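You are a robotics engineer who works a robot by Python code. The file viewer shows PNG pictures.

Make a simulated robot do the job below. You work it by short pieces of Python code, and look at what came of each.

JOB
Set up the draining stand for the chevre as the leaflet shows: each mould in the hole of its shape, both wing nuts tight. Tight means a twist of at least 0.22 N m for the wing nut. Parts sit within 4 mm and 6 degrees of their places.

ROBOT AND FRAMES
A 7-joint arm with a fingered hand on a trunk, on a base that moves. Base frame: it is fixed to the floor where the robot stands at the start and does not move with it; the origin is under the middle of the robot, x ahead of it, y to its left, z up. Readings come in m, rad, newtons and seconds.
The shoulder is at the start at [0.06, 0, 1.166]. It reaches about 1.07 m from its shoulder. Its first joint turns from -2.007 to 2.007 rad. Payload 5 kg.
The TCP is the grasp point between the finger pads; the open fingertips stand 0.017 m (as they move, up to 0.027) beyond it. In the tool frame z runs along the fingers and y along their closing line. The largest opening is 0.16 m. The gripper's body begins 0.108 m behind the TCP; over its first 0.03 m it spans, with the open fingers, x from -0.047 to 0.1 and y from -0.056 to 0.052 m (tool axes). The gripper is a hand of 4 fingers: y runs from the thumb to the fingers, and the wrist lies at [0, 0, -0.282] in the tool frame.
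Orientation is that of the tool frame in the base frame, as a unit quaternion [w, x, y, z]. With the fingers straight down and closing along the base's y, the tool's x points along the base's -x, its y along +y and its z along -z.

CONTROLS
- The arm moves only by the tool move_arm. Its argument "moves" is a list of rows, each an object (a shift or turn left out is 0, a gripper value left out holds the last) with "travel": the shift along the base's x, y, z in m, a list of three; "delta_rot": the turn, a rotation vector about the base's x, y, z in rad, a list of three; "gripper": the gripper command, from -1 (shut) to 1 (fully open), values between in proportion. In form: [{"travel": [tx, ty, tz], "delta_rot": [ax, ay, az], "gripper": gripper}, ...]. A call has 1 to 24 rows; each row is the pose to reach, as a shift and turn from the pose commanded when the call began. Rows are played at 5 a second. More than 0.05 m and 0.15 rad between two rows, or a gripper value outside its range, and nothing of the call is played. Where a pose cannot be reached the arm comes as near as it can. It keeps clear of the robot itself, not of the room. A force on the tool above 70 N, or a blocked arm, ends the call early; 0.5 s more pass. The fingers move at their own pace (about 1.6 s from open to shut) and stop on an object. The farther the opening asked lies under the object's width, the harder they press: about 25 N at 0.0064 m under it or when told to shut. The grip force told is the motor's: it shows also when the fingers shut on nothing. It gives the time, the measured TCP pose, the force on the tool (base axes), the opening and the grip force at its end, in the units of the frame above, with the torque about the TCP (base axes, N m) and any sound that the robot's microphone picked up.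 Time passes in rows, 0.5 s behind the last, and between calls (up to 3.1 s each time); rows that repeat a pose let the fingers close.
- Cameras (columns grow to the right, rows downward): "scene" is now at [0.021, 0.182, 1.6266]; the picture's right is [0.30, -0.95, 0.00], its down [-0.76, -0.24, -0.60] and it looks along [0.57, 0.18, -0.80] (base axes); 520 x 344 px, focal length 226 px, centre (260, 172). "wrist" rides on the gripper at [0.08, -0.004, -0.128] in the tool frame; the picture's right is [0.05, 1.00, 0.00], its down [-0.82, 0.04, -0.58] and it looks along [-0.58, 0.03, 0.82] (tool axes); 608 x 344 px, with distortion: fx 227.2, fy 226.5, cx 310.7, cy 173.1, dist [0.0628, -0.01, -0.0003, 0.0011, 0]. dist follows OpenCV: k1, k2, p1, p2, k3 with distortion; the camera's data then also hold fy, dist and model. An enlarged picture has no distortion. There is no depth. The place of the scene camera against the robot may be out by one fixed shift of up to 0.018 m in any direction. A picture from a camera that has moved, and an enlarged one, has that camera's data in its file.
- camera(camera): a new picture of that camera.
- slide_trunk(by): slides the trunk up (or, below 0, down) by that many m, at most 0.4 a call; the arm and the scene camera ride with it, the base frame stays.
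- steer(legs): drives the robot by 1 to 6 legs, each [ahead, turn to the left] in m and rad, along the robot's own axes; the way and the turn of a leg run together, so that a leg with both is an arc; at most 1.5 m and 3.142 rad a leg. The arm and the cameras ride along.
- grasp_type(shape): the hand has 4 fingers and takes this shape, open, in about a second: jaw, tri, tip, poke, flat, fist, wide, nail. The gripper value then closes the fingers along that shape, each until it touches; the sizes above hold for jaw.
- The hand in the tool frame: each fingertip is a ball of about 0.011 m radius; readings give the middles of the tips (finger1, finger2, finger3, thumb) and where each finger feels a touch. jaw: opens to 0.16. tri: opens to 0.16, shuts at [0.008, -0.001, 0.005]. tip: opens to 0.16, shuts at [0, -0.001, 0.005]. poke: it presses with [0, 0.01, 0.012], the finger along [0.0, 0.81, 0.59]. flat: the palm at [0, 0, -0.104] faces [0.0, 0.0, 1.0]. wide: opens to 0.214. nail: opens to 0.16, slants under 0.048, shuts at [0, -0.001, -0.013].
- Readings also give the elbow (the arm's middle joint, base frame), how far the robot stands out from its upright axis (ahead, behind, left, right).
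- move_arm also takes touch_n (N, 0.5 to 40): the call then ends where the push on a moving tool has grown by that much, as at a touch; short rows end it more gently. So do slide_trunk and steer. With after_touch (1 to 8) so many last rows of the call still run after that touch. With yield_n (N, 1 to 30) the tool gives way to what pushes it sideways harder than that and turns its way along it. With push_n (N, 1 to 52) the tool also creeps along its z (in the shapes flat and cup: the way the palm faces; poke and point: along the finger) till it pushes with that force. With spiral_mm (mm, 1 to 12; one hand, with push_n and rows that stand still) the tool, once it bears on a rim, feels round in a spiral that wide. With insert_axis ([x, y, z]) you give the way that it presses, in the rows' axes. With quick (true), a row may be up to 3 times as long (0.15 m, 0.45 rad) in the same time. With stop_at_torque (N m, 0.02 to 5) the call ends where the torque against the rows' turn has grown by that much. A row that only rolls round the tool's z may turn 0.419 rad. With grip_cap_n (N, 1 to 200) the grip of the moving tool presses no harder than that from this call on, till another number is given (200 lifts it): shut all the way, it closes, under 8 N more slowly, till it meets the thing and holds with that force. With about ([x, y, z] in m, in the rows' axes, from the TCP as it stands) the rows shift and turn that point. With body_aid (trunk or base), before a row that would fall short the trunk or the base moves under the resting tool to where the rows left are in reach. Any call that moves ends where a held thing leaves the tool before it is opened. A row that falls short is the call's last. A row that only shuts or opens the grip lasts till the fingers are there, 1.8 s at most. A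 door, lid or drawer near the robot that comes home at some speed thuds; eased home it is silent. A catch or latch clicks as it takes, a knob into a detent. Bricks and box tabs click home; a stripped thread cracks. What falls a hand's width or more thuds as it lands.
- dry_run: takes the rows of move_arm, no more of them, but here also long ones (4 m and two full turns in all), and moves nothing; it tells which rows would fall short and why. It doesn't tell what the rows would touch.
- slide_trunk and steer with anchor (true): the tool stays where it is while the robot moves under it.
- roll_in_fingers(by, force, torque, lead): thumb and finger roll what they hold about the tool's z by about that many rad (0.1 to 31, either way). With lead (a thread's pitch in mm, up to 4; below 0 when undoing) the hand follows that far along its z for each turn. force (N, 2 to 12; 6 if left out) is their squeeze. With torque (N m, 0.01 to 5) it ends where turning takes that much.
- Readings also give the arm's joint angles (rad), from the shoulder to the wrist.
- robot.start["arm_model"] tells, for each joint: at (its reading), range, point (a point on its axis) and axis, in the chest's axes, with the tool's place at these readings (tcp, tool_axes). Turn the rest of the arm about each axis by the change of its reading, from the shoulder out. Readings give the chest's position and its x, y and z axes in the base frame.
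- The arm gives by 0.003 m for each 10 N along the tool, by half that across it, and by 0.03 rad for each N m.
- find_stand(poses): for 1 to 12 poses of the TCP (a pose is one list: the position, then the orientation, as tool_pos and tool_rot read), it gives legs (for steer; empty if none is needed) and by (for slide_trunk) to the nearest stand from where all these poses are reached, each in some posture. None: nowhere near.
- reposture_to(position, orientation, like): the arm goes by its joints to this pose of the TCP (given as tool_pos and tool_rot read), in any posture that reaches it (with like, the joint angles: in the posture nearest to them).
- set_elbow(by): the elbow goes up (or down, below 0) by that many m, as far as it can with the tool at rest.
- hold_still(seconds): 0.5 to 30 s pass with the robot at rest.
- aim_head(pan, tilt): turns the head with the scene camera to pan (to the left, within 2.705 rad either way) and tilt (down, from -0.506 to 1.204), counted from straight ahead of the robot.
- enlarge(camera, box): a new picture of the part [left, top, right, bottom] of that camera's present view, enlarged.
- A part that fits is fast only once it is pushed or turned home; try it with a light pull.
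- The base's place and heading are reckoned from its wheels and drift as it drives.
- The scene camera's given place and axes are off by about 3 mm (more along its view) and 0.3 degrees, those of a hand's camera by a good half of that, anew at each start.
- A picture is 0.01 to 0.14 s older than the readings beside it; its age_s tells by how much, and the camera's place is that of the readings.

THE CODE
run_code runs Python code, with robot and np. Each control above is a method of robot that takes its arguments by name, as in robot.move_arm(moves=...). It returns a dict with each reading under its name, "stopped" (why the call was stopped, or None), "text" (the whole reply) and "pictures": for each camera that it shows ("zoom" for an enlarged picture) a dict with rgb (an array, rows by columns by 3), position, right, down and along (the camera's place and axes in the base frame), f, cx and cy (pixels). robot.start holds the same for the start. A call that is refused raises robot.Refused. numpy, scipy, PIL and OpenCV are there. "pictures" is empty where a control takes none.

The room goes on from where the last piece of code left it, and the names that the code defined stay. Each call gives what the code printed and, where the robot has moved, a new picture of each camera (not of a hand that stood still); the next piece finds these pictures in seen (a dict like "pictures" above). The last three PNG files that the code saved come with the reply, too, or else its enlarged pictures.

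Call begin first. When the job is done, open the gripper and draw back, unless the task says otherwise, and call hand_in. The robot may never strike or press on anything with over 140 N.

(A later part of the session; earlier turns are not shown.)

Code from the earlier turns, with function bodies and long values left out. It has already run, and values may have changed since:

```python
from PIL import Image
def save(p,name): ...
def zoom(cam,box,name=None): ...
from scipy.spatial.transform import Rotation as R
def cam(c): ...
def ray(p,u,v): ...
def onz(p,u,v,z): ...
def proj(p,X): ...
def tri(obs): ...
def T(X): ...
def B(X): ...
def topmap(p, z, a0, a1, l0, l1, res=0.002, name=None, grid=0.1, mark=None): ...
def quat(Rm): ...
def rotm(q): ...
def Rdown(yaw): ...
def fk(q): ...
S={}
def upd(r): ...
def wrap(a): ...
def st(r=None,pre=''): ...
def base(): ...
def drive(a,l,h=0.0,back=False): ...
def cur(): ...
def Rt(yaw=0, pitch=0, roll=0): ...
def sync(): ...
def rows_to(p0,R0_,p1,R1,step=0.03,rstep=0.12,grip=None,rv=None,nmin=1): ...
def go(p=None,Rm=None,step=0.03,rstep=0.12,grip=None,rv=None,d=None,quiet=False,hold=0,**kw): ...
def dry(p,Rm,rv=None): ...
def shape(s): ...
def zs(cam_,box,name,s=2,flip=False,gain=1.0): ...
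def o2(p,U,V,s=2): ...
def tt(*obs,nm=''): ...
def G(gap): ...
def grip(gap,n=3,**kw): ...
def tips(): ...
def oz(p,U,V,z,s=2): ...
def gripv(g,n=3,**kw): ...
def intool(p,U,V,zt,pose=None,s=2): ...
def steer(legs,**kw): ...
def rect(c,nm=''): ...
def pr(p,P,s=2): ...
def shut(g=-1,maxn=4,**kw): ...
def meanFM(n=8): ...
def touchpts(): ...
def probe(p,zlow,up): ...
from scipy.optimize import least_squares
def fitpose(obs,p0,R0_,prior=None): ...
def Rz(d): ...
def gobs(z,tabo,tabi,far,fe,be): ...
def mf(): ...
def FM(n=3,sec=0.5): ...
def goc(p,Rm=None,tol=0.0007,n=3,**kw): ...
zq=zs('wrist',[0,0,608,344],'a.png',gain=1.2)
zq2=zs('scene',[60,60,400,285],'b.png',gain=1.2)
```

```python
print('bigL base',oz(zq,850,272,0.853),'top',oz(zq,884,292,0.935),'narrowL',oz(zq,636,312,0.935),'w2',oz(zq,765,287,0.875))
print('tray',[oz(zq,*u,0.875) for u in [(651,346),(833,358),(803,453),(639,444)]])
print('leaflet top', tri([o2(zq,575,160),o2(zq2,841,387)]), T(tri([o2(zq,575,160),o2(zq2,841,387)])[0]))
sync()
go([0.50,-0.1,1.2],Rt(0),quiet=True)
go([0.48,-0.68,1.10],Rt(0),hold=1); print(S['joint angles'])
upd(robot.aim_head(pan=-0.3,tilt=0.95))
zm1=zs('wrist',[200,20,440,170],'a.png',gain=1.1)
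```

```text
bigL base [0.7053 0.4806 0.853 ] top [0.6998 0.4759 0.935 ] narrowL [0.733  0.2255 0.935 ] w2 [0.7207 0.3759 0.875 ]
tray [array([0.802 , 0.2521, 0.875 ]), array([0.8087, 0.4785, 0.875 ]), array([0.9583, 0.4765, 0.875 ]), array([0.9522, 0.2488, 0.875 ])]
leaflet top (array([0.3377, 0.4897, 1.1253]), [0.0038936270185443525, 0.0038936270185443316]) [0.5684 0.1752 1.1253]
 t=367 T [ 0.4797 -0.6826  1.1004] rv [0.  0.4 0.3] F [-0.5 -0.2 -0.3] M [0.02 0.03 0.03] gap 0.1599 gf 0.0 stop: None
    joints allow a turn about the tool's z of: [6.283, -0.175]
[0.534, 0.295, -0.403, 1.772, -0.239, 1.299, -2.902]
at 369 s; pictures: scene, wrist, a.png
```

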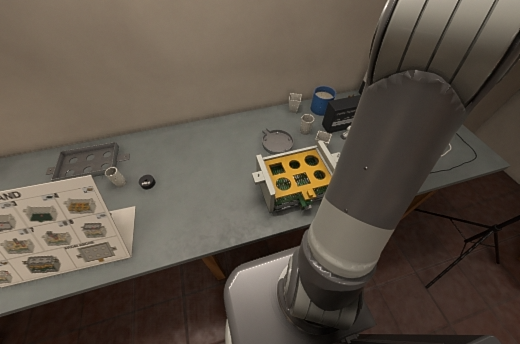

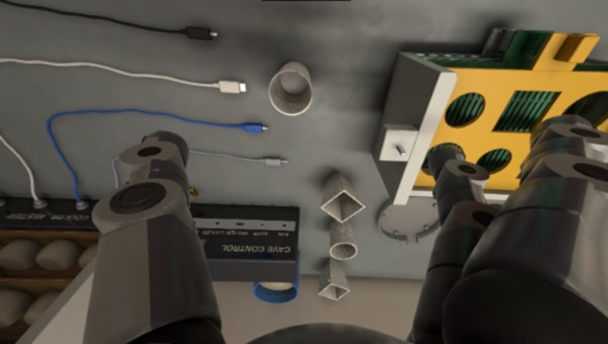

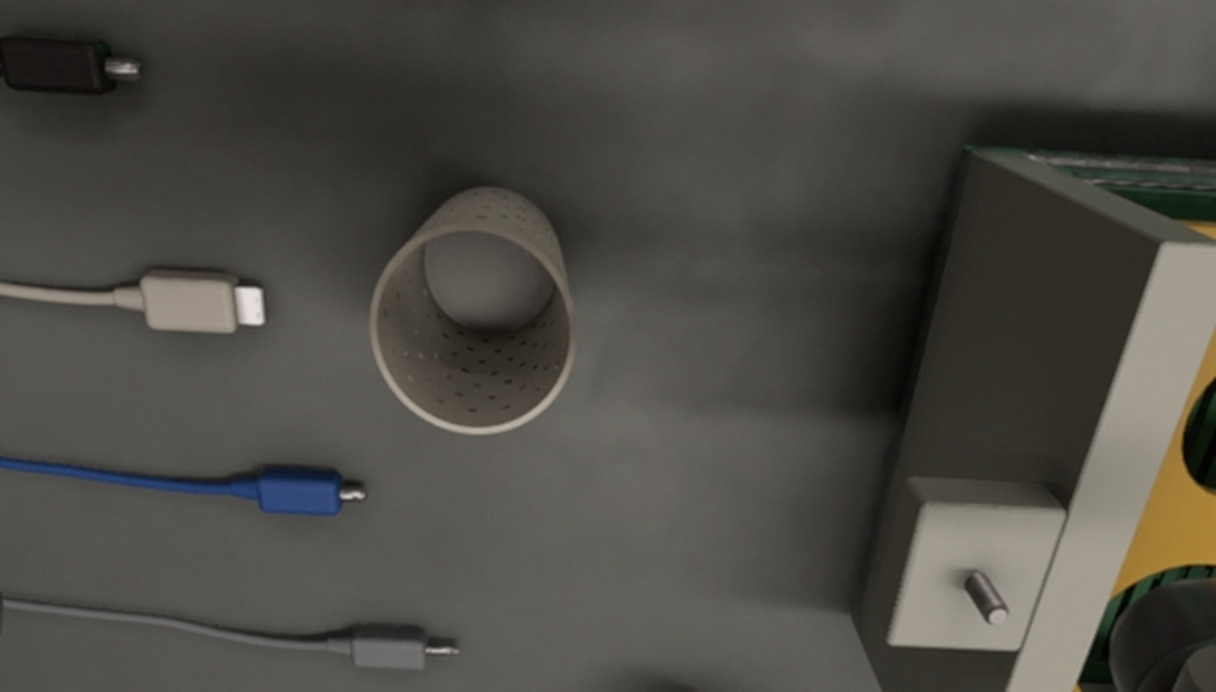

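```python
go([0.47,-0.69,1.04],Rt(-90),hold=1); print(S['joint angles'])
zm2=zs('wrist',[200,30,440,200],'a.png',gain=1.1)
```

```text
t=372 T [ 0.4688 -0.6882  1.0389] rv [  0.5   0.2 -90. ] F [ 0.3 -0.5  0.5] M [0.   0.02 0.  ] gap 0.1599 gf 0.0 stop: None
    joints allow a turn about the tool's z of: [6.109, -1.745]
[0.337, 0.419, -0.691, 1.847, 0.002, 1.168, -1.473]
at 372 s; pictures: scene, wrist, a.png
```

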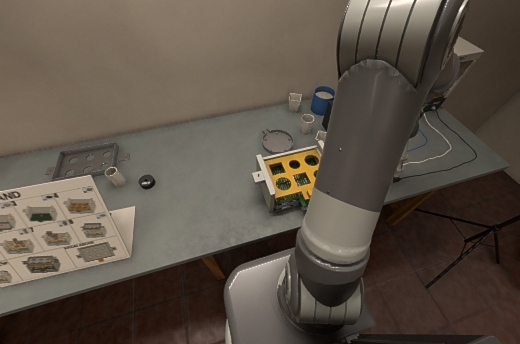

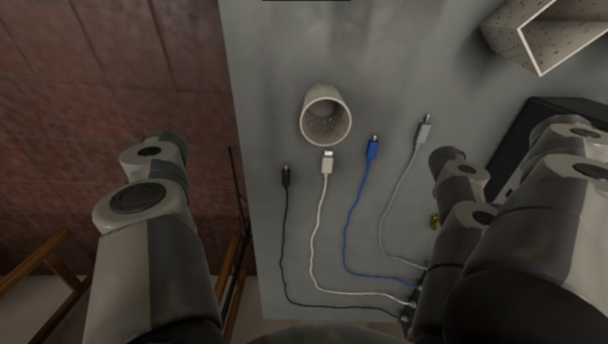

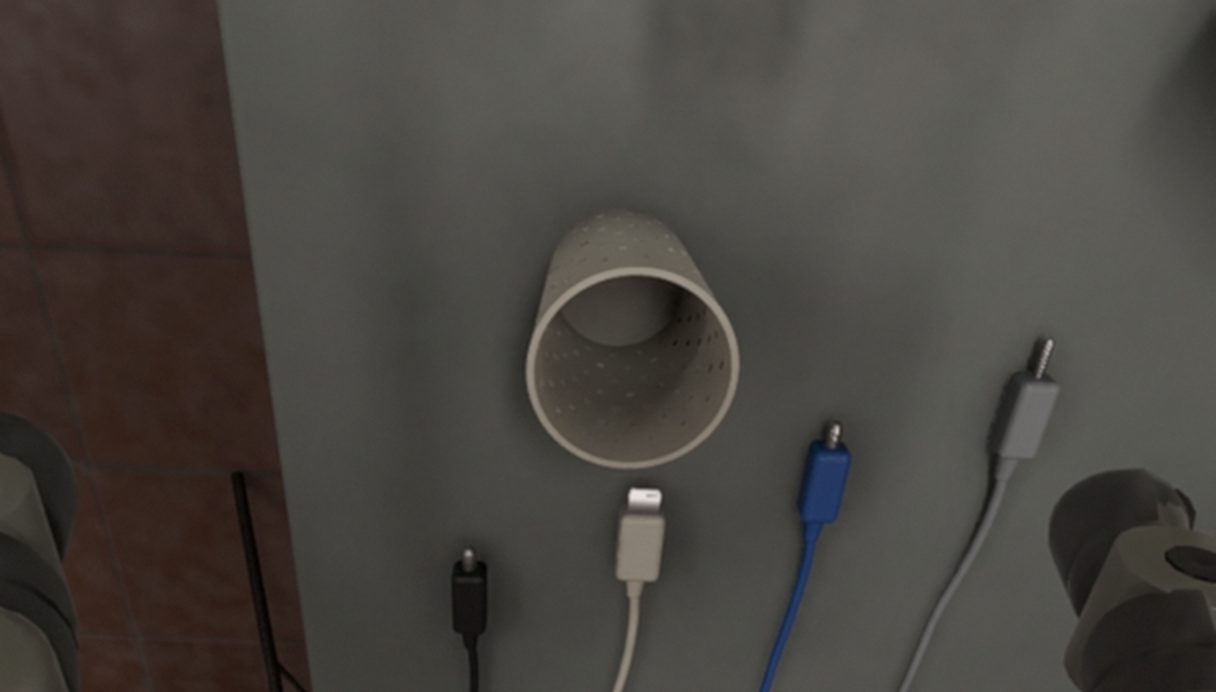

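```python
def fitcirc(views,z=None,r=None,z0=0.935):
    def res(x):
        zz=x[2] if z is None else z; rr=x[3] if r is None else r
        return [np.linalg.norm(oz(p,*u,zz)[:2]-x[:2])-rr for p,us in views for u in us]
    c=np.mean([oz(views[0][0],*u,z or z0) for u in views[0][1]],0)
    s=least_squares(res,[c[0],c[1],z or z0,r or 0.025]); x=s.x
    print('circle',x,'rms',round(1000*np.sqrt(np.mean(s.fun**2)),2)); return x
cb=fitcirc([(zm1,[(370,325),(576,328),(466,226),(478,435)]),(zm2,[(526,368),(740,365),(634,267),(632,469)])])
print('bottom',oz(zm1,490,187,0.853),oz(zm2,624,209,0.853))
print('stud R',oz(zm1,975,579,0.9915), 'R wall top front outer',oz(zm1,1160,241,0.9915))
go([0.47,-0.427,1.12],Rt(0),hold=1)
z8=zs('wrist',[110,0,510,246],None,gain=1.2)
topmap(z8,0.958,0.40,0.63,-0.57,-0.29,0.00025,'a.png',grid=0.01);
```

```text
circle [ 0.4863 -0.7094  0.9255  0.0288] rms 0.61
bottom [ 0.4608 -0.71    0.853 ] [ 0.4845 -0.6829  0.853 ]
stud R [ 0.5204 -0.5799  0.9915] R wall top front outer [ 0.4406 -0.5632  0.9915]
 t=376 T [ 0.4673 -0.4266  1.1183] rv [-0.1  0.3  0.2] F [ 0.3 -1.5  0.1] M [0.05 0.02 0.  ] gap 0.1599 gf 0.0 stop: None
    joints allow a turn about the tool's z of: [5.236, -0.698]
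at 376 s; pictures: scene, wrist, a.png
```

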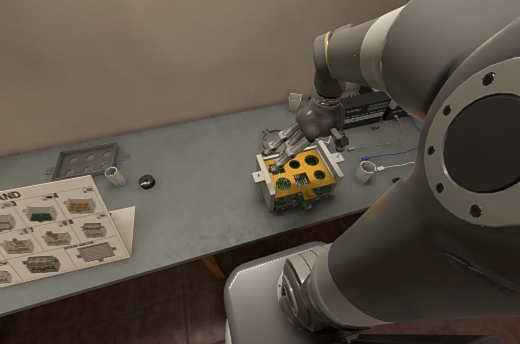

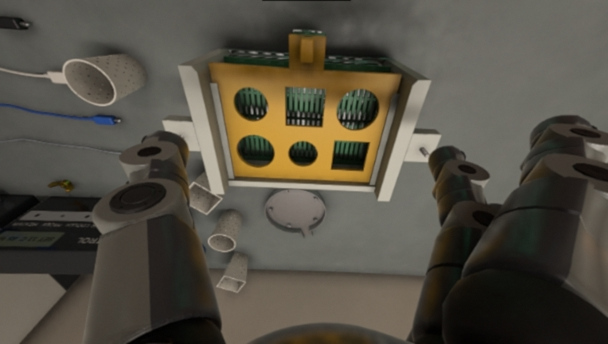

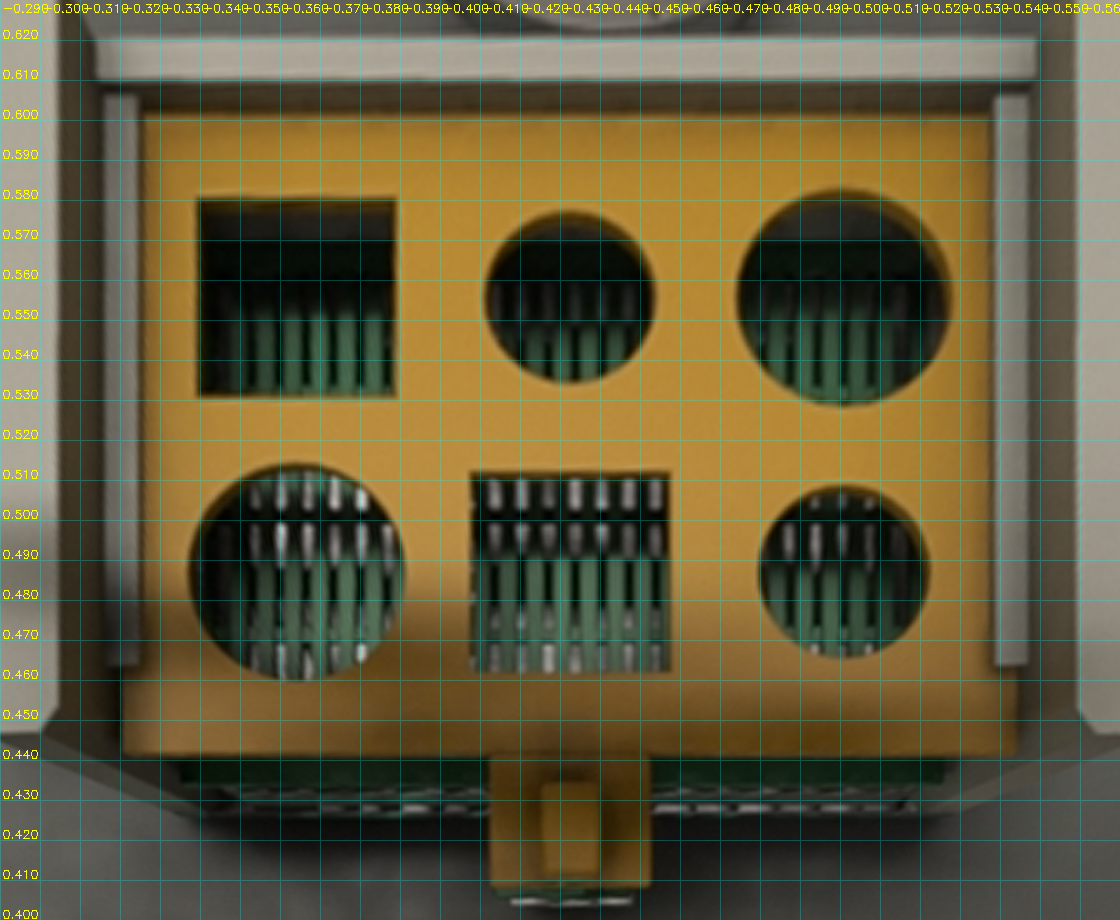

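```python
PC=np.array([0.5215,-0.4325,0.959])
def boxof(p,P,m=8):
    uv=proj(p,B(np.atleast_2d(P))); u0,v0=uv.min(0)-m; u1,v1=uv.max(0)+m
    H,W=p['rgb'].shape[:2]
    return [int(max(0,u0)),int(max(0,v0)),int(min(W,u1)),int(min(H,v1))]
def shot(c,P,name=None,m=8,gain=1.1):
    p=cam(c); z=zs(c,boxof(p,P,m),name,gain=gain); z['pose']=cur(); return z
corn=PC+np.array([[0.08,0.11,0],[0.08,-0.11,0],[-0.08,0.11,0],[-0.08,-0.11,0]])
shape('wide')
views=[]
def calview(yaw,z,back=0.0,pitch=0,side=0):
    Rm=Rt(yaw,pitch)
    p=np.array([PC[0],PC[1],z])+Rz(yaw)@np.array([-back,side,0])
    r=go(p,Rm,quiet=True,hold=2)
    if np.linalg.norm(cur()[0]-p)>0.01: print('short'); sync(); return
    views.append(shot('wrist',corn))
for a in [(0,1.06,0.03),(0,1.13,0.06),(-45,1.08,0.03),(-90,1.07,0.02),(-90,1.14,0.05),(-135,1.08,0.03),(-180,1.06,0.02),(-180,1.13,0.06),(-225,1.08,0.03),(-270,1.08,0.02)]:
    calview(*a); print(a,S['joint angles'])
Image.fromarray(np.vstack([np.hstack([v['rgb'] for v in views[i:i+2]]) for i in (0,2,4)])).save('a.png')
```

```text
t=376 T [ 0.4671 -0.4267  1.1185] rv [-0.2  0.2 -0.1] F [-0.3  0.5 -0.7] M [-0.01 -0.02  0.01] gap 0.2131 gf 0.0 stop: None
[[0.0298, 0.1177, -0.0126], [0.0001, 0.1182, -0.0099], [-0.0301, 0.1196, -0.0116], [0.0005, -0.1183, -0.0151]]
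(0, 1.06, 0.03) [0.002, -0.005, -0.387, 2.244, -0.293, 1.061, -2.231]
(0, 1.13, 0.06) [0.009, -0.182, -0.372, 2.21, -0.44, 1.302, -2.262]
(-45, 1.08, 0.03) [0.033, -0.037, -0.293, 2.211, -0.321, 1.14, -1.403]
(-90, 1.07, 0.02) [0.038, 0.031, -0.284, 2.171, -0.284, 1.105, -0.618]
(-90, 1.14, 0.05) [-0.003, -0.077, -0.236, 2.086, -0.393, 1.335, -0.59]
(-135, 1.08, 0.03) [0.045, 0.065, -0.265, 2.105, -0.29, 1.145, 0.159]
(-180, 1.06, 0.02) [0.04, 0.106, -0.325, 2.115, -0.246, 1.08, 0.901]
(-180, 1.13, 0.06) [0.03, 0.113, -0.314, 1.906, -0.332, 1.326, 0.848]
(-225, 1.08, 0.03) [0.023, 0.098, -0.391, 2.07, -0.267, 1.148, 1.616]
(-270, 1.08, 0.02) [-0.01, 0.054, -0.435, 2.121, -0.286, 1.143, 2.403]
at 393 s; pictures: scene, wrist, a.png
```

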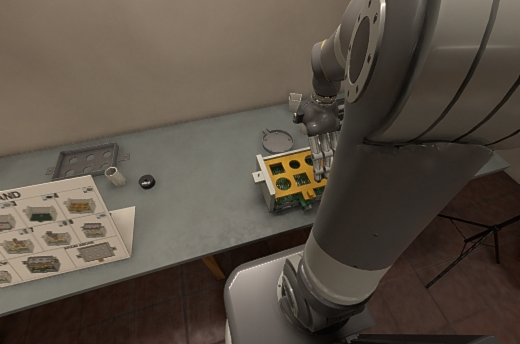

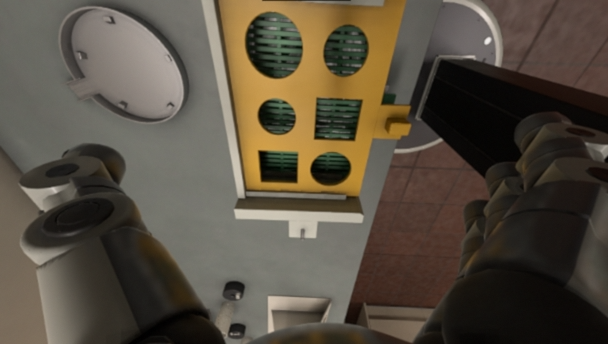

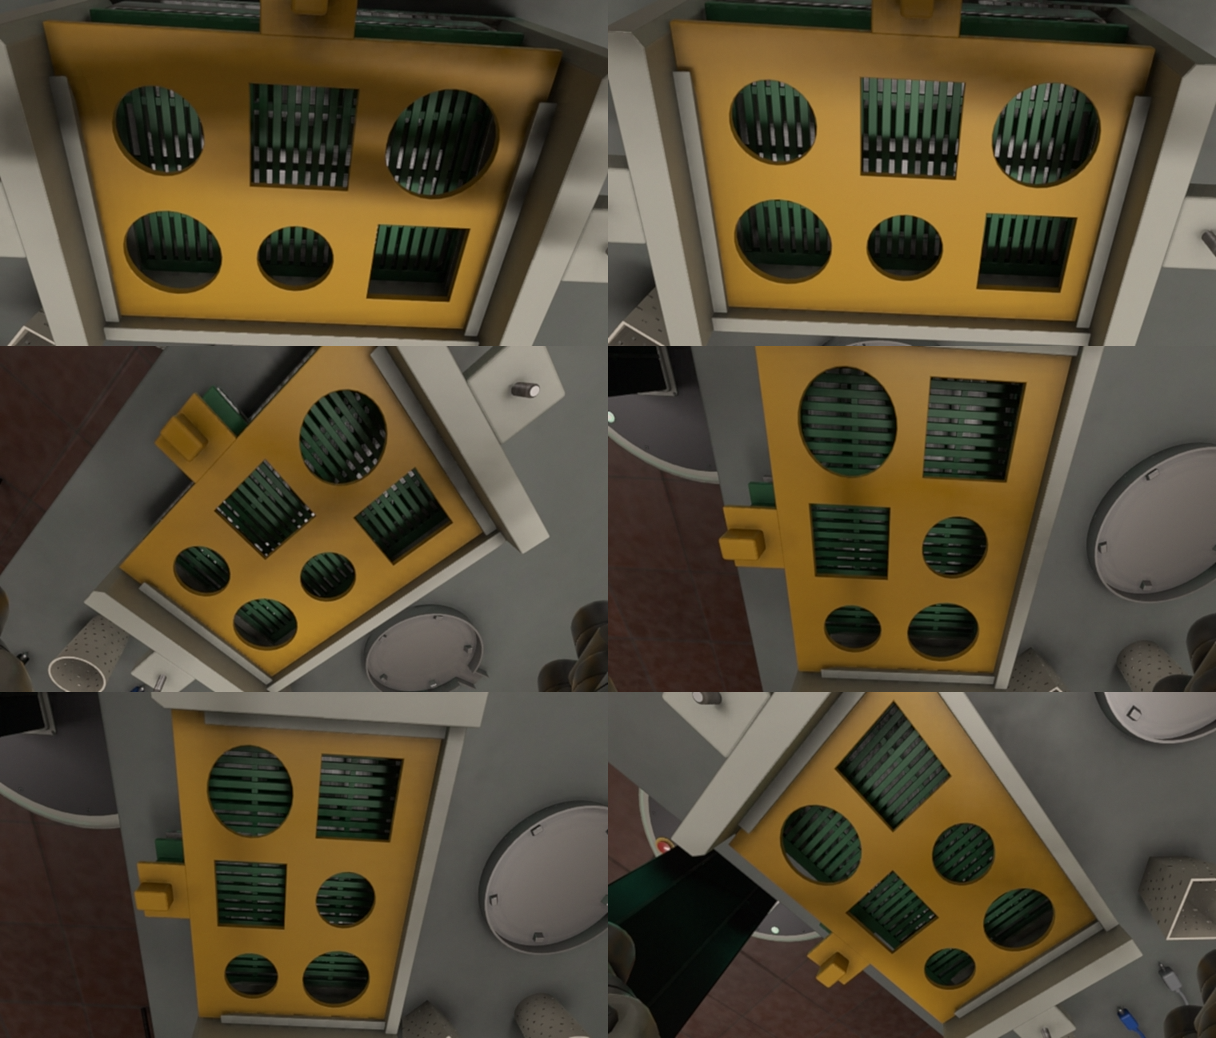

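```python
from scipy.ndimage import map_coordinates, gaussian_filter
HOLES={'BL':(1,1,'s'),'BM':(1,0,'n'),'BR':(1,-1,'b'),'FL':(-1,1,'b'),'FM':(-1,0,'s'),'FR':(-1,-1,'n')}
def holepts(names=None):
    out=[]
    for k,(i,j,t) in HOLES.items():
        if names and k not in names: continue
        if t=='s':
            for n in [(1,0),(0,1),(-1,0),(0,-1)]:
                for s in np.linspace(-0.018,0.018,7): out.append((i,j,0,n[0],n[1],s))
        else:
            for th in np.arange(0,2*np.pi,2*np.pi/28): out.append((i,j,1 if t=='n' else 2,np.cos(th),np.sin(th),0))
    return np.array(out)
HS=np.array([0.0249,0.0215,0.0272]); PITCH=0.068
def modelP(hp,hs=HS,pitch=PITCH):
    n=hp[:,3:5]; t=np.stack([-n[:,1],n[:,0]],1)
    xy=np.stack([hp[:,0]*pitch/2,hp[:,1]*pitch],1)+n*np.array(hs)[hp[:,2].astype(int)][:,None]+t*hp[:,5:6]
    return np.c_[xy,np.zeros(len(hp))],np.c_[n,np.zeros(len(hp))]
def edges(z,pc,Rp,hp,rng=0.005):
    f=z['rgb'].astype(float); Y=gaussian_filter(f[...,0]-f[...,2],0.6)
    P,N=modelP(hp); P=P@Rp.T+pc; N=N@Rp.T
    s=np.linspace(rng+0.0015,-rng-0.0015,131); ds=abs(s[1]-s[0]); out=[]
    H,W=Y.shape
    for k in range(len(P)):
        uv=proj(z,B(P[k]+s[:,None]*N[k]))
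        if uv.min()<1 or uv[:,0].max()>W-2 or uv[:,1].max()>H-2: continue
        y=map_coordinates(Y,[uv[:,1],uv[:,0]],order=1)
        top=np.median(y[:12])
        if top<35 or np.median(y[-12:])>0.6*top: continue
        g=-np.gradient(gaussian_filter(y,2))
        i0=np.argmax(y<0.85*top)
        if i0<12 or i0>118: continue
        w=int(0.0012/ds); i=i0+np.argmax(g[i0:i0+w])
        a=np.arange(max(0,i-4),min(len(g),i+5)); gw=np.clip(g[a]-0.5*g[i],0,None); ii=(a*gw).sum()/gw.sum()
        out.append((k,np.interp(ii,np.arange(len(s)),uv[:,0]),np.interp(ii,np.arange(len(s)),uv[:,1])))
    return np.array(out)
hp=holepts()
def camT(z):  # camera pose in table frame
    return T(z['position']),np.stack([T(z['right']),T(z['down']),T(z['along'])],1)
def edres(z,E,hp,o,Rc,pc,Rp,hs=HS,pitch=PITCH):
    d=np.c_[(E[:,1]-z['cx'])/z['f'],(E[:,2]-z['cy'])/z['f'],np.ones(len(E))]@Rc.T
    ol=Rp.T@(o-pc); dl=d@Rp; X=ol+dl*(-ol[2]/dl[:,2])[:,None]
    P,N=modelP(hp[E[:,0].astype(int)],hs,pitch); return ((X-P)*N).sum(1)
def platefit(z,pc=None,yaw=0,names=None,zfix=None,quiet=False):
    hp=holepts(names); pc=np.array(PC if pc is None else pc,float); Rp=Rz(yaw); o,Rc=camT(z)
    for rng in (0.006,0.003):
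        E=edges(z,pc,Rp,hp,rng)
        def res(x):
            p=pc+x[:3]
            if zfix is not None: p[2]=zfix
            return edres(z,E,hp,o,Rc,p,Rz(x[3]*100)@Rp)
        s=least_squares(res,np.zeros(4),loss='soft_l1',f_scale=0.0003); pc=pc+s.x[:3]; Rp=Rz(s.x[3]*100)@Rp
        if zfix is not None: pc[2]=zfix
    yw=np.degrees(np.arctan2(Rp[1,0],Rp[0,0]))
    if not quiet: print('plate',pc,'yaw %.2f'%yw,'n',len(E),'med %.2f mm'%(1000*np.median(abs(s.fun))))
    return pc,yw,E
Es=[platefit(v)[2] for v in views]
```

```text
plate [ 0.5208 -0.4334  0.9605] yaw 0.12 n 168 med 0.21 mm
plate [ 0.5199 -0.4336  0.959 ] yaw 0.02 n 168 med 0.21 mm
plate [ 0.5197 -0.4323  0.9588] yaw 0.04 n 168 med 0.36 mm
plate [ 0.5216 -0.4321  0.9577] yaw 0.08 n 168 med 0.34 mm
plate [ 0.5225 -0.4333  0.9586] yaw 0.09 n 168 med 0.30 mm
plate [ 0.5231 -0.4318  0.958 ] yaw 0.00 n 168 med 0.29 mm
plate [ 0.5237 -0.4334  0.9598] yaw 0.04 n 168 med 0.20 mm
plate [ 0.5227 -0.4332  0.959 ] yaw 0.05 n 168 med 0.16 mm
plate [ 0.5235 -0.4347  0.9593] yaw 0.11 n 168 med 0.29 mm
plate [ 0.5222 -0.4357  0.9587] yaw 0.11 n 168 med 0.31 mm
at 393 s; pictures: none, as the robot has not moved
```

```python
def corr(z,x):
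    o,Rc=camT(z); pt,Rtool=z['pose']
    return o+Rc@x[:3], Rc@R.from_rotvec(x[3:6]).as_matrix()
def resall(x):
    out=[]; pc=PC+x[6:9]; Rp=R.from_rotvec(x[9:12]).as_matrix(); hs=HS+x[12:15]; pitch=PITCH+x[15]
    for i,(z,E) in enumerate(zip(views,Es)):
        o,Rc=corr(z,x); n=x[16+6*i:22+6*i]; pt=z['pose'][0]; Rn=R.from_rotvec(n[3:]).as_matrix()
        o=pt+Rn@(o-pt)+n[:3]; Rc=Rn@Rc
        out.append(edres(z,E,hp,o,Rc,pc,Rp,hs,pitch)/0.0006)
        out.append(n/np.array([0.0004]*3+[0.0015]*3))
    out.append(x[:6]/np.array([0.002]*3+[0.004]*3))
    return np.concatenate(out)
s=least_squares(resall,np.zeros(16+6*len(views)),loss='soft_l1',f_scale=1.5,x_scale=0.001)
x=s.x; cov=np.linalg.inv(s.jac.T@s.jac)
print('cam dt mm',x[:3]*1000,'dr deg',np.degrees(x[3:6])); print('sd',np.sqrt(np.diag(cov))[:16]*1000)
print('plate',PC+x[6:9],np.degrees(x[9:12]),'hs',HS+x[12:15],'pitch',PITCH+x[15])
print(np.round(x[16:].reshape(-1,6)*1000,2)); print(np.median(abs(s.fun))*0.6)
```

```text
cam dt mm [-0.2576  4.1949  2.2808] dr deg [0.3689 0.0384 0.1218]
sd [0.5038 1.9426 2.5838 1.215  2.3273 3.3286 0.1875 0.1603 3.5914 1.0811 1.3399 3.9664 0.141  0.1224 0.1529 0.3836]
plate [ 0.5219 -0.4335  0.962 ] [ 0.0082  0.0054 -0.0356] hs [0.0244 0.021  0.0265] pitch 0.06729009840673365
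[[-0.76 -0.3  -0.88  0.27  1.59 -0.62]
 [ 0.79 -0.14 -0.2  -0.33 -0.38  0.51]
 [ 0.87 -0.11  0.08 -0.87 -0.61  0.47]
 [ 0.14  0.29  1.29  0.3  -0.01  0.1 ]
 [-0.61  0.66 -0.09  0.94  0.88 -0.38]
 [-0.14 -0.27  0.89 -1.38  0.19  0.32]
 [ 0.06 -0.01 -0.37 -0.11 -1.33  0.09]
 [ 0.16 -0.1  -0.2  -0.12 -0.91  0.13]
 [-0.22  0.01 -0.11  0.33  0.3  -0.19]
 [-0.09  0.18  0.29  0.9   0.36 -0.63]]
0.12399659262213251
at 393 s; pictures: none, as the robot has not moved
```

```python
def calview2(yaw,pitch,roll,dist,off=(0,0,0)):
    Rm=Rt(yaw,pitch,roll)
    axis=Rm@np.array([-0.42,0.02,0.91]); axis/=np.linalg.norm(axis)
    p=PC+np.array(off)-axis*dist-Rm@np.array([0.08,0,-0.128])
    p[2]=max(p[2],1.06)
    r=go(p,Rm,quiet=True,hold=2)
    if np.linalg.norm(cur()[0]-p)>0.01: print('short'); sync(); return
    z=shot('wrist',corn); views.append(z); Es.append(platefit(z)[2])
for a in [(-270,-25,0,0.27),(-270,20,0,0.27),(-225,0,0,0.27,(0.06,0.06,0)),(-180,-25,0,0.27),(-180,20,0,0.27),(-180,0,0,0.27,(-0.1,0,0)),(-180,0,0,0.27,(0.06,0,0)),(-135,0,0,0.36),(-90,-25,0,0.27),(-90,20,0,0.27),(-90,0,0,0.27,(0,0.1,0)),(-45,0,0,0.3),(0,-25,0,0.27),(0,0,0,0.27,(0.07,0,0))]:
    calview2(*a)
s=least_squares(resall,np.zeros(16+6*len(views)),loss='soft_l1',f_scale=1.5,x_scale=0.001)
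x=s.x; cov=np.linalg.inv(s.jac.T@s.jac)
print('cam dt mm',x[:3]*1000,'dr deg',np.degrees(x[3:6])); print('sd',np.sqrt(np.diag(cov))[:16]*1000)
print('plate',PC+x[6:9],np.degrees(x[9:12]),'hs',HS+x[12:15],'pitch',PITCH+x[15])
print(np.round(x[16:].reshape(-1,6)*1000,2)); print(np.median(abs(s.fun))*0.6)
```

```text
plate [ 0.5213 -0.4334  0.9582] yaw 0.09 n 168 med 0.24 mm
plate [ 0.523  -0.4343  0.9591] yaw -0.08 n 163 med 0.26 mm
plate [ 0.5224 -0.4332  0.9591] yaw -0.01 n 168 med 0.23 mm
plate [ 0.5228 -0.4324  0.9587] yaw 0.14 n 168 med 0.25 mm
plate [ 0.5233 -0.433   0.9587] yaw 0.09 n 168 med 0.17 mm
plate [ 0.5229 -0.4327  0.9594] yaw 0.17 n 91 med 0.26 mm
plate [ 0.523  -0.4341  0.9602] yaw -0.01 n 168 med 0.15 mm
plate [ 0.5237 -0.4331  0.9588] yaw 0.04 n 168 med 0.27 mm
plate [ 0.5221 -0.433   0.9583] yaw 0.14 n 168 med 0.27 mm
plate [ 0.5226 -0.431   0.9586] yaw 0.04 n 165 med 0.22 mm
plate [ 0.5223 -0.4332  0.9593] yaw 0.02 n 165 med 0.24 mm
plate [ 0.5211 -0.4325  0.9585] yaw -0.04 n 168 med 0.29 mm
plate [ 0.5226 -0.4337  0.9586] yaw 0.19 n 168 med 0.28 mm
plate [ 0.5197 -0.4334  0.9589] yaw 0.08 n 142 med 0.33 mm
cam dt mm [-0.0684  0.3375  4.4556] dr deg [0.1689 0.0029 0.0889]
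sd [0.2964 0.3822 0.8737 0.7246 1.2789 1.5701 0.1266 0.1182 0.5423 0.683  0.8108 1.8786 0.0691 0.0604 0.0748 0.1855]
plate [ 0.5221 -0.4333  0.9571] [ 0.0298  0.0199 -0.0284] hs [0.0246 0.0211 0.0266] pitch 0.0676269978304585
[[ 0.02 -0.06 -1.    0.84  1.75 -0.72]
 [ 1.26  0.07 -0.15  0.37 -0.09  0.5 ]
 [ 1.51 -0.25  0.01 -0.25 -0.39  0.15]
 [ 0.35 -0.1   1.16  0.69 -0.28  0.04]
 [-0.39  0.54 -0.04  1.58  0.59 -0.41]
 [-0.29 -0.47  0.84 -0.96  0.09  0.44]
 [-0.37  0.18 -0.43  0.05 -1.28 -0.  ]
 [ 0.09  0.02 -0.13  0.1  -1.1   0.02]
 [-0.45  0.58 -0.15  0.29  0.27 -0.47]
 [ 0.04  1.01  0.25  0.65  0.25 -0.72]
 [ 0.7  -0.17  0.69 -0.13 -0.66 -0.13]
 [-0.62 -1.05 -0.31  0.2   0.93  1.89]
 [ 0.05 -1.38 -0.14  0.47 -0.39  1.72]
 [-0.23 -0.57  0.3  -1.42  0.91 -1.1 ]
 [ 0.61 -0.17 -0.24  0.09  0.11  0.05]
 [ 1.05 -0.16 -0.58 -0.47 -0.7   0.01]
 [-0.06  0.61 -0.73  1.6  -0.88  0.32]
 [-0.97  0.21 -0.21  0.7   0.47 -0.42]
 [-0.1   0.09  0.61 -0.59 -0.06 -0.9 ]
 [-0.45 -0.22 -0.18 -1.5   1.   -0.29]
 [-0.17  0.46  0.07 -0.23  0.36  0.13]
 [ 0.32 -0.11  0.12 -0.58 -0.01  1.09]
 [-0.78  0.4   0.53 -0.42  0.05 -1.59]
 [ 0.36  0.02  0.22 -0.35 -1.06  0.21]]
0.13033818855200704
at 422 s; pictures: scene, wrist, 420_zoom.png, 423_zoom.png, 426_zoom.png
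```

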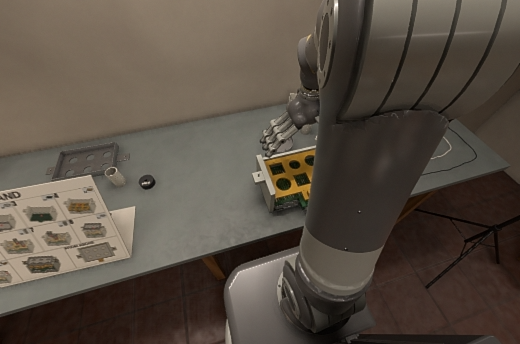

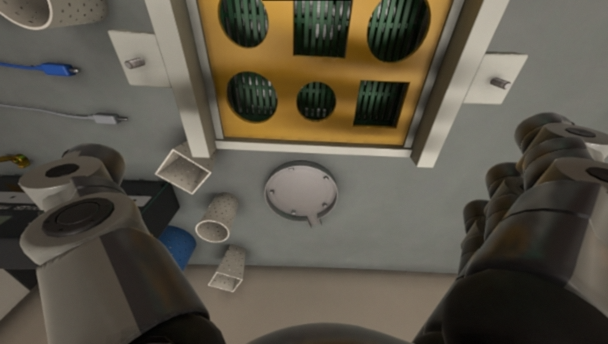

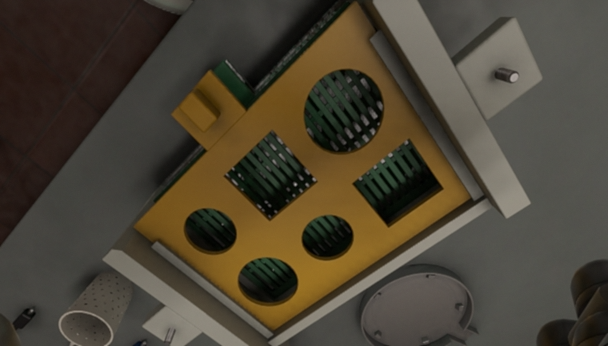

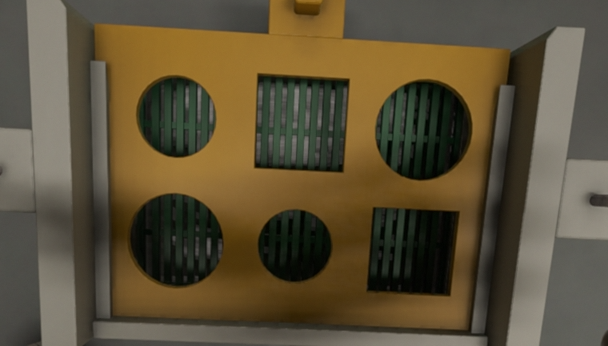

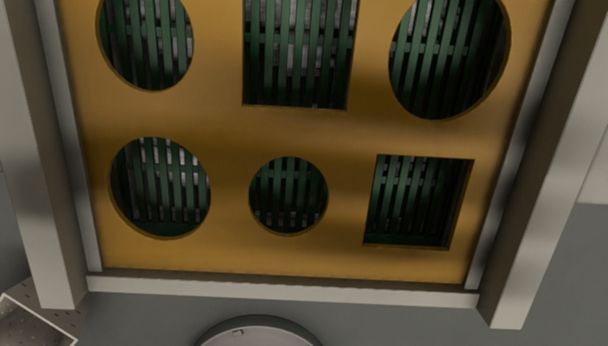

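```python
CX=x[:6].copy(); HS=HS+x[12:15]; PITCH=PITCH+x[15]; PC=PC+x[6:9]; PYAW=0.0
HS0=HS.copy()
modelP.__defaults__=(HS,PITCH); edres.__defaults__=(HS,PITCH)
def fixw(p):
    if p.get('fixed'): return p
    Rc=np.stack([p['right'],p['down'],p['along']],1)
    p['position']=np.array(p['position'])+Rc@CX[:3]; Rc=Rc@R.from_rotvec(CX[3:6]).as_matrix()
    p['right'],p['down'],p['along']=Rc[:,0],Rc[:,1],Rc[:,2]; p['fixed']=True; return p
def cam(c):
    p=robot.camera(camera=c)['pictures'][c]
    return fixw(p) if c=='wrist' else p
def zoom(c,box,name=None):
    p=robot.enlarge(camera=c,box=box)['pictures']['zoom']
    if name: save(p,name)
    p['pose']=cur()
    return fixw(p) if c=='wrist' else p
for z in views+[zm1,zm2]: fixw(z)
cb=fitcirc([(zm1,[(370,325),(576,328),(466,226),(478,435)]),(zm2,[(526,368),(740,365),(634,267),(632,469)])])
print('bottom',oz(zm1,490,187,0.851),oz(zm2,624,209,0.851))
def hole(k):
    i,j,t=HOLES[k]; return PC+Rz(PYAW)@np.array([i*PITCH/2,j*PITCH,0])
for k in HOLES: print(k,hole(k))
sync()
go([0.486,-0.66,1.08],Rt(-135),quiet=True)
shape('tip'); grip(0.075,n=2)
go([0.486,-0.709,0.97],Rt(-135),hold=2); print(S['joint angles'])
zm3=zs('wrist',[190,50,430,230],'a.png',gain=1.1)
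```

```text
circle [ 0.486  -0.7086  0.9291  0.028 ] rms 0.68
bottom [ 0.4622 -0.7097  0.851 ] [ 0.4846 -0.6844  0.851 ]
BL [ 0.5559 -0.3657  0.9571]
BM [ 0.5559 -0.4333  0.9571]
BR [ 0.5559 -0.5009  0.9571]
FL [ 0.4883 -0.3657  0.9571]
FM [ 0.4883 -0.4333  0.9571]
FR [ 0.4883 -0.5009  0.9571]
 t=427 T [ 0.4857 -0.6604  1.0801] rv [  -0.1    0.  -134.8] F [ 0.7 -0.1  0.4] M [-0.01 -0.02  0.01] gap 0.1592 gf 0.0 stop: None
[[0.0297, 0.1236, -0.0127], [0.0002, 0.0912, 0.006], [-0.0306, 0.1209, -0.0109], [0.0003, -0.0949, 0.0022]]
 t=429 T [ 0.4857 -0.6604  1.0801] rv [  -0.1    0.  -134.8] F [-0.2  0.4 -0.3] M [-0.02  0.   -0.01] gap 0.0747 gf 0.1 stop: None
    mean force: [-0.08, 0.04, 0.09] | joints allow a turn about the tool's z of: [5.236, -2.618]
   tips [[0.0297, 0.1214, -0.0109], [0.0001, 0.048, 0.0063], [-0.0299, 0.1228, -0.0129], [-0.0003, -0.0501, 0.0038]]
 t=431 T [ 0.4853 -0.7099  0.9699] rv [  -0.1    0.  -134.8] F [ 1.2  0.1 -0.6] M [-0.02  0.02  0.01] gap 0.0749 gf 0.1 stop: None
    mean force: [0.74, -0.33, -0.19] | joints allow a turn about the tool's z of: [5.236, -3.142]
[0.302, 0.621, -0.77, 1.819, 0.239, 1.079, -0.808]
at 431 s; pictures: scene, wrist, a.png
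```

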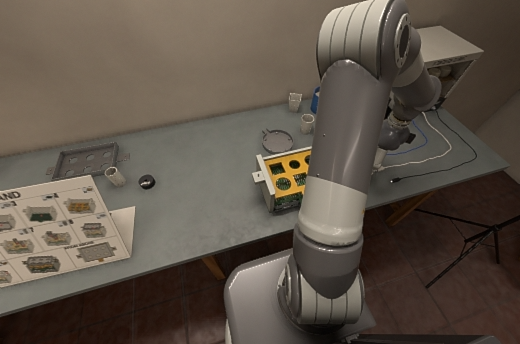

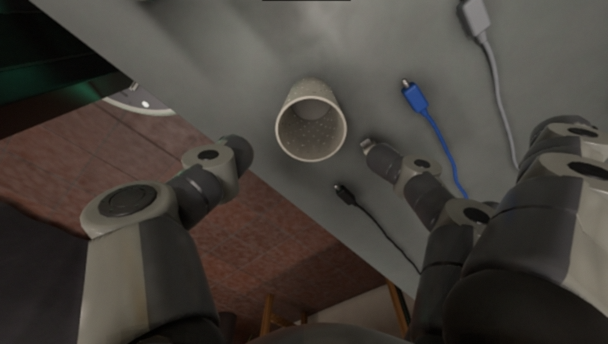

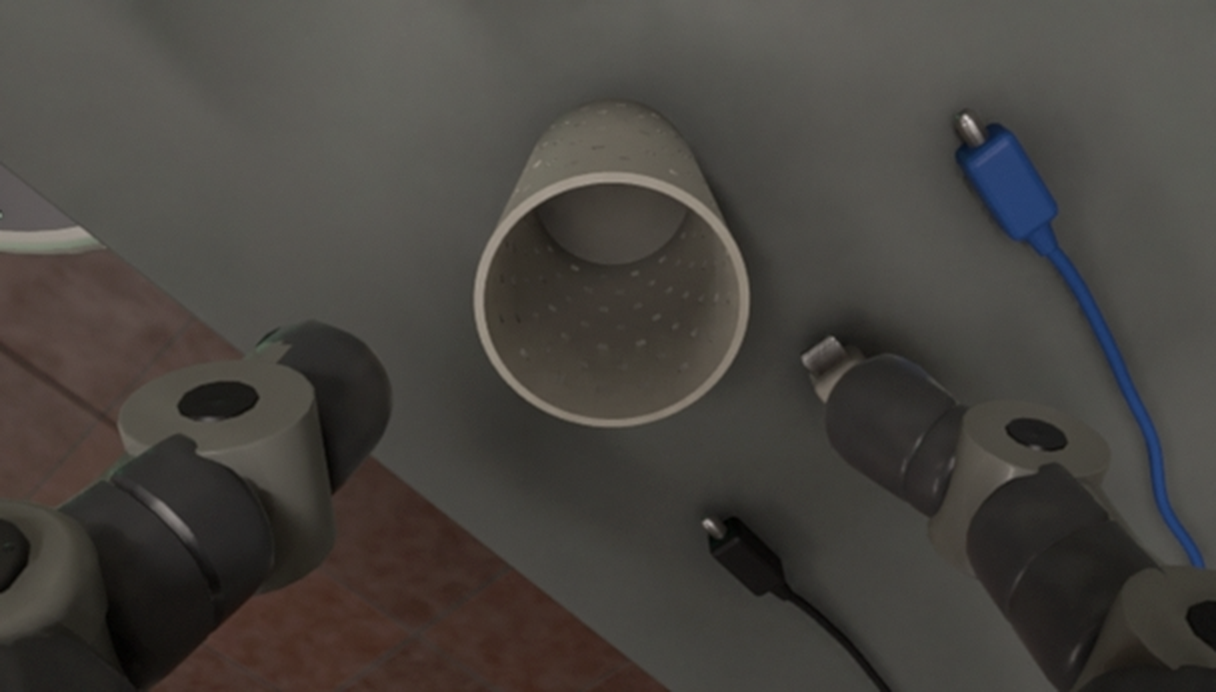

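```python
cb=fitcirc([(zm1,[(370,325),(576,328),(466,226),(478,435)]),(zm2,[(526,368),(740,365),(634,267),(632,469)]),(zm3,[(474,300),(750,297),(612,172),(612,428)])])
cb3=fitcirc([(zm3,[(474,300),(750,297),(612,172),(612,428)])],z=cb[2])
print('bottom',oz(zm3,614,100,0.851))
go([cb3[0]+0.001,cb3[1],0.96],Rt(-90),quiet=True)
goc([cb3[0]+0.001,cb3[1],cb[2]-0.001],step=0.006,touch_n=2)
zm4=zs('wrist',[190,70,430,250],'a.png',gain=1.1)
print(tips())
```

```text
circle [ 0.4858 -0.7084  0.9296  0.028 ] rms 0.56
circle [ 0.4857 -0.7083  0.9302  0.028 ] rms 0.03
bottom [ 0.5018 -0.6913  0.851 ]
 t=436 T [ 0.4882 -0.7093  0.9291] rv [ -0.   -0.1 -90. ] F [-0.3 -0.4 -0.7] M [-0.01 -0.01  0.01] gap 0.0749 gf 0.0 stop: None
    joints allow a turn about the tool's z of: [5.934, -2.443]
[[ 0.6131 -0.6784  0.9435]
 [ 0.5362 -0.7092  0.9228]
 [ 0.611  -0.7391  0.9422]
 [ 0.4381 -0.7097  0.9253]]
at 437 s; pictures: scene, wrist, a.png
```

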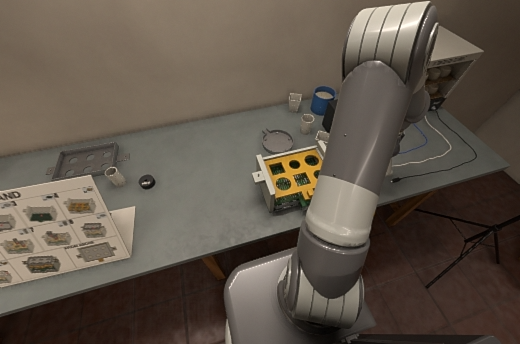

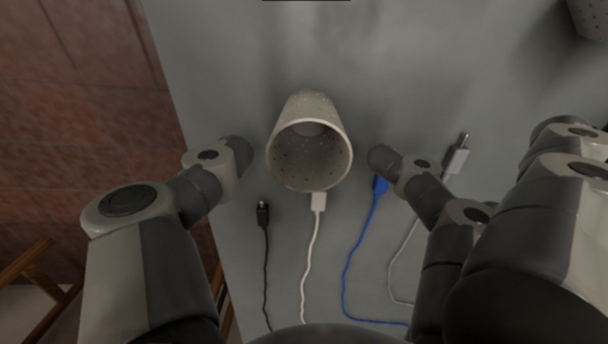

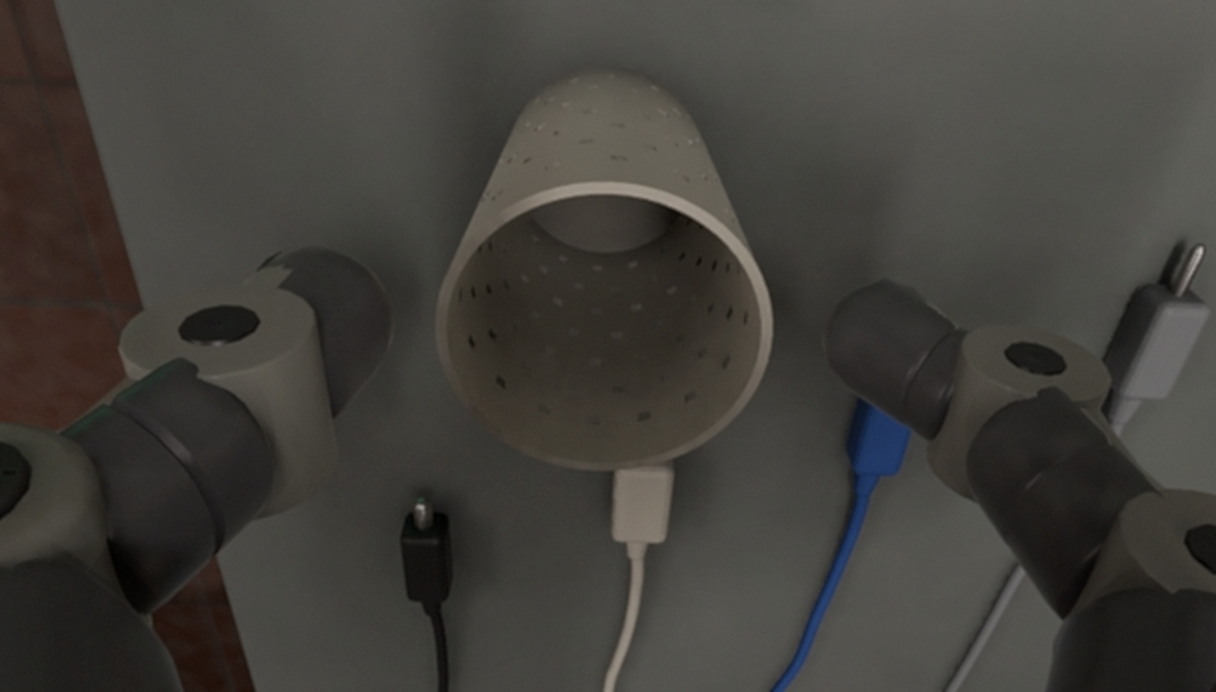

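```python
print(fitcirc([(zm4,[(435,330),(774,328),(608,181),(605,471)])],z=0.9298))
go(d=[-0.001,0.0008,-0.002],hold=1,quiet=True)
shut(G(0.04),grip_cap_n=8)
print(tips(),touchpts()); poseG=cur()
zm5=zs('wrist',[190,70,430,250],'a.png',gain=1.1)
go(d=[0,0,0.03],step=0.008,hold=3)
go(d=[0,0,0.12],step=0.02,hold=1)
zm6=zs('wrist',[190,70,430,250],'b.png',gain=1.1)
```

```text
circle [ 0.4846 -0.7091  0.9298  0.0279] rms 0.04
[ 0.4846 -0.7091  0.9298  0.0279]
 t=439 T [ 0.4858 -0.7066  0.9278] rv [ -0.1   0.  -90. ] F [-0.2 -0.2 -0.7] M [ 0.01 -0.02 -0.02] gap 0.0492 gf 8.2 stop: None
    mean force: [-0.03, -0.25, -0.03] | touch: [-, [0.0015, 0.0271, 0.0055], -, [-0.0021, -0.0278, 0.0035]] | joints allow a turn about the tool's z of: [5.934, -2.443]
   tips [[0.03, 0.1021, 0.0006], [0.0, 0.0359, 0.006], [-0.0308, 0.1016, 0.0023], [-0.0003, -0.0383, 0.004]]
[[ 0.5879 -0.6766  0.927 ]
 [ 0.5217 -0.7066  0.9217]
 [ 0.5874 -0.7374  0.9253]
 [ 0.4475 -0.7069  0.9239]] [None, array([ 0.5129, -0.7051,  0.9222]), None, array([ 0.458 , -0.7087,  0.9244])]
 t=440 T [ 0.4847 -0.7075  0.9577] rv [ -0.1   0.  -90. ] F [-0.8 -0.2 -0.1] M [ 0.02 -0.01  0.  ] gap 0.0492 gf 7.9 stop: None
    mean force: [-0.02, 0.06, 0.04] | touch: [-, [0.001, 0.0273, 0.0056], -, [-0.0024, -0.028, 0.0034]] | joints allow a turn about the tool's z of: [5.934, -2.269]
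 t=442 T [ 0.485  -0.7082  1.0778] rv [ -0.1   0.  -90. ] F [ 0.4 -0.2 -0.3] M [0.   0.04 0.  ] gap 0.0492 gf 8.6 stop: None
    touch: [-, [0.0008, 0.0269, 0.0062], -, [-0.0011, -0.0279, 0.0031]] | joints allow a turn about the tool's z of: [6.109, -1.745]
at 442 s; pictures: scene, wrist, a.png, b.png
```

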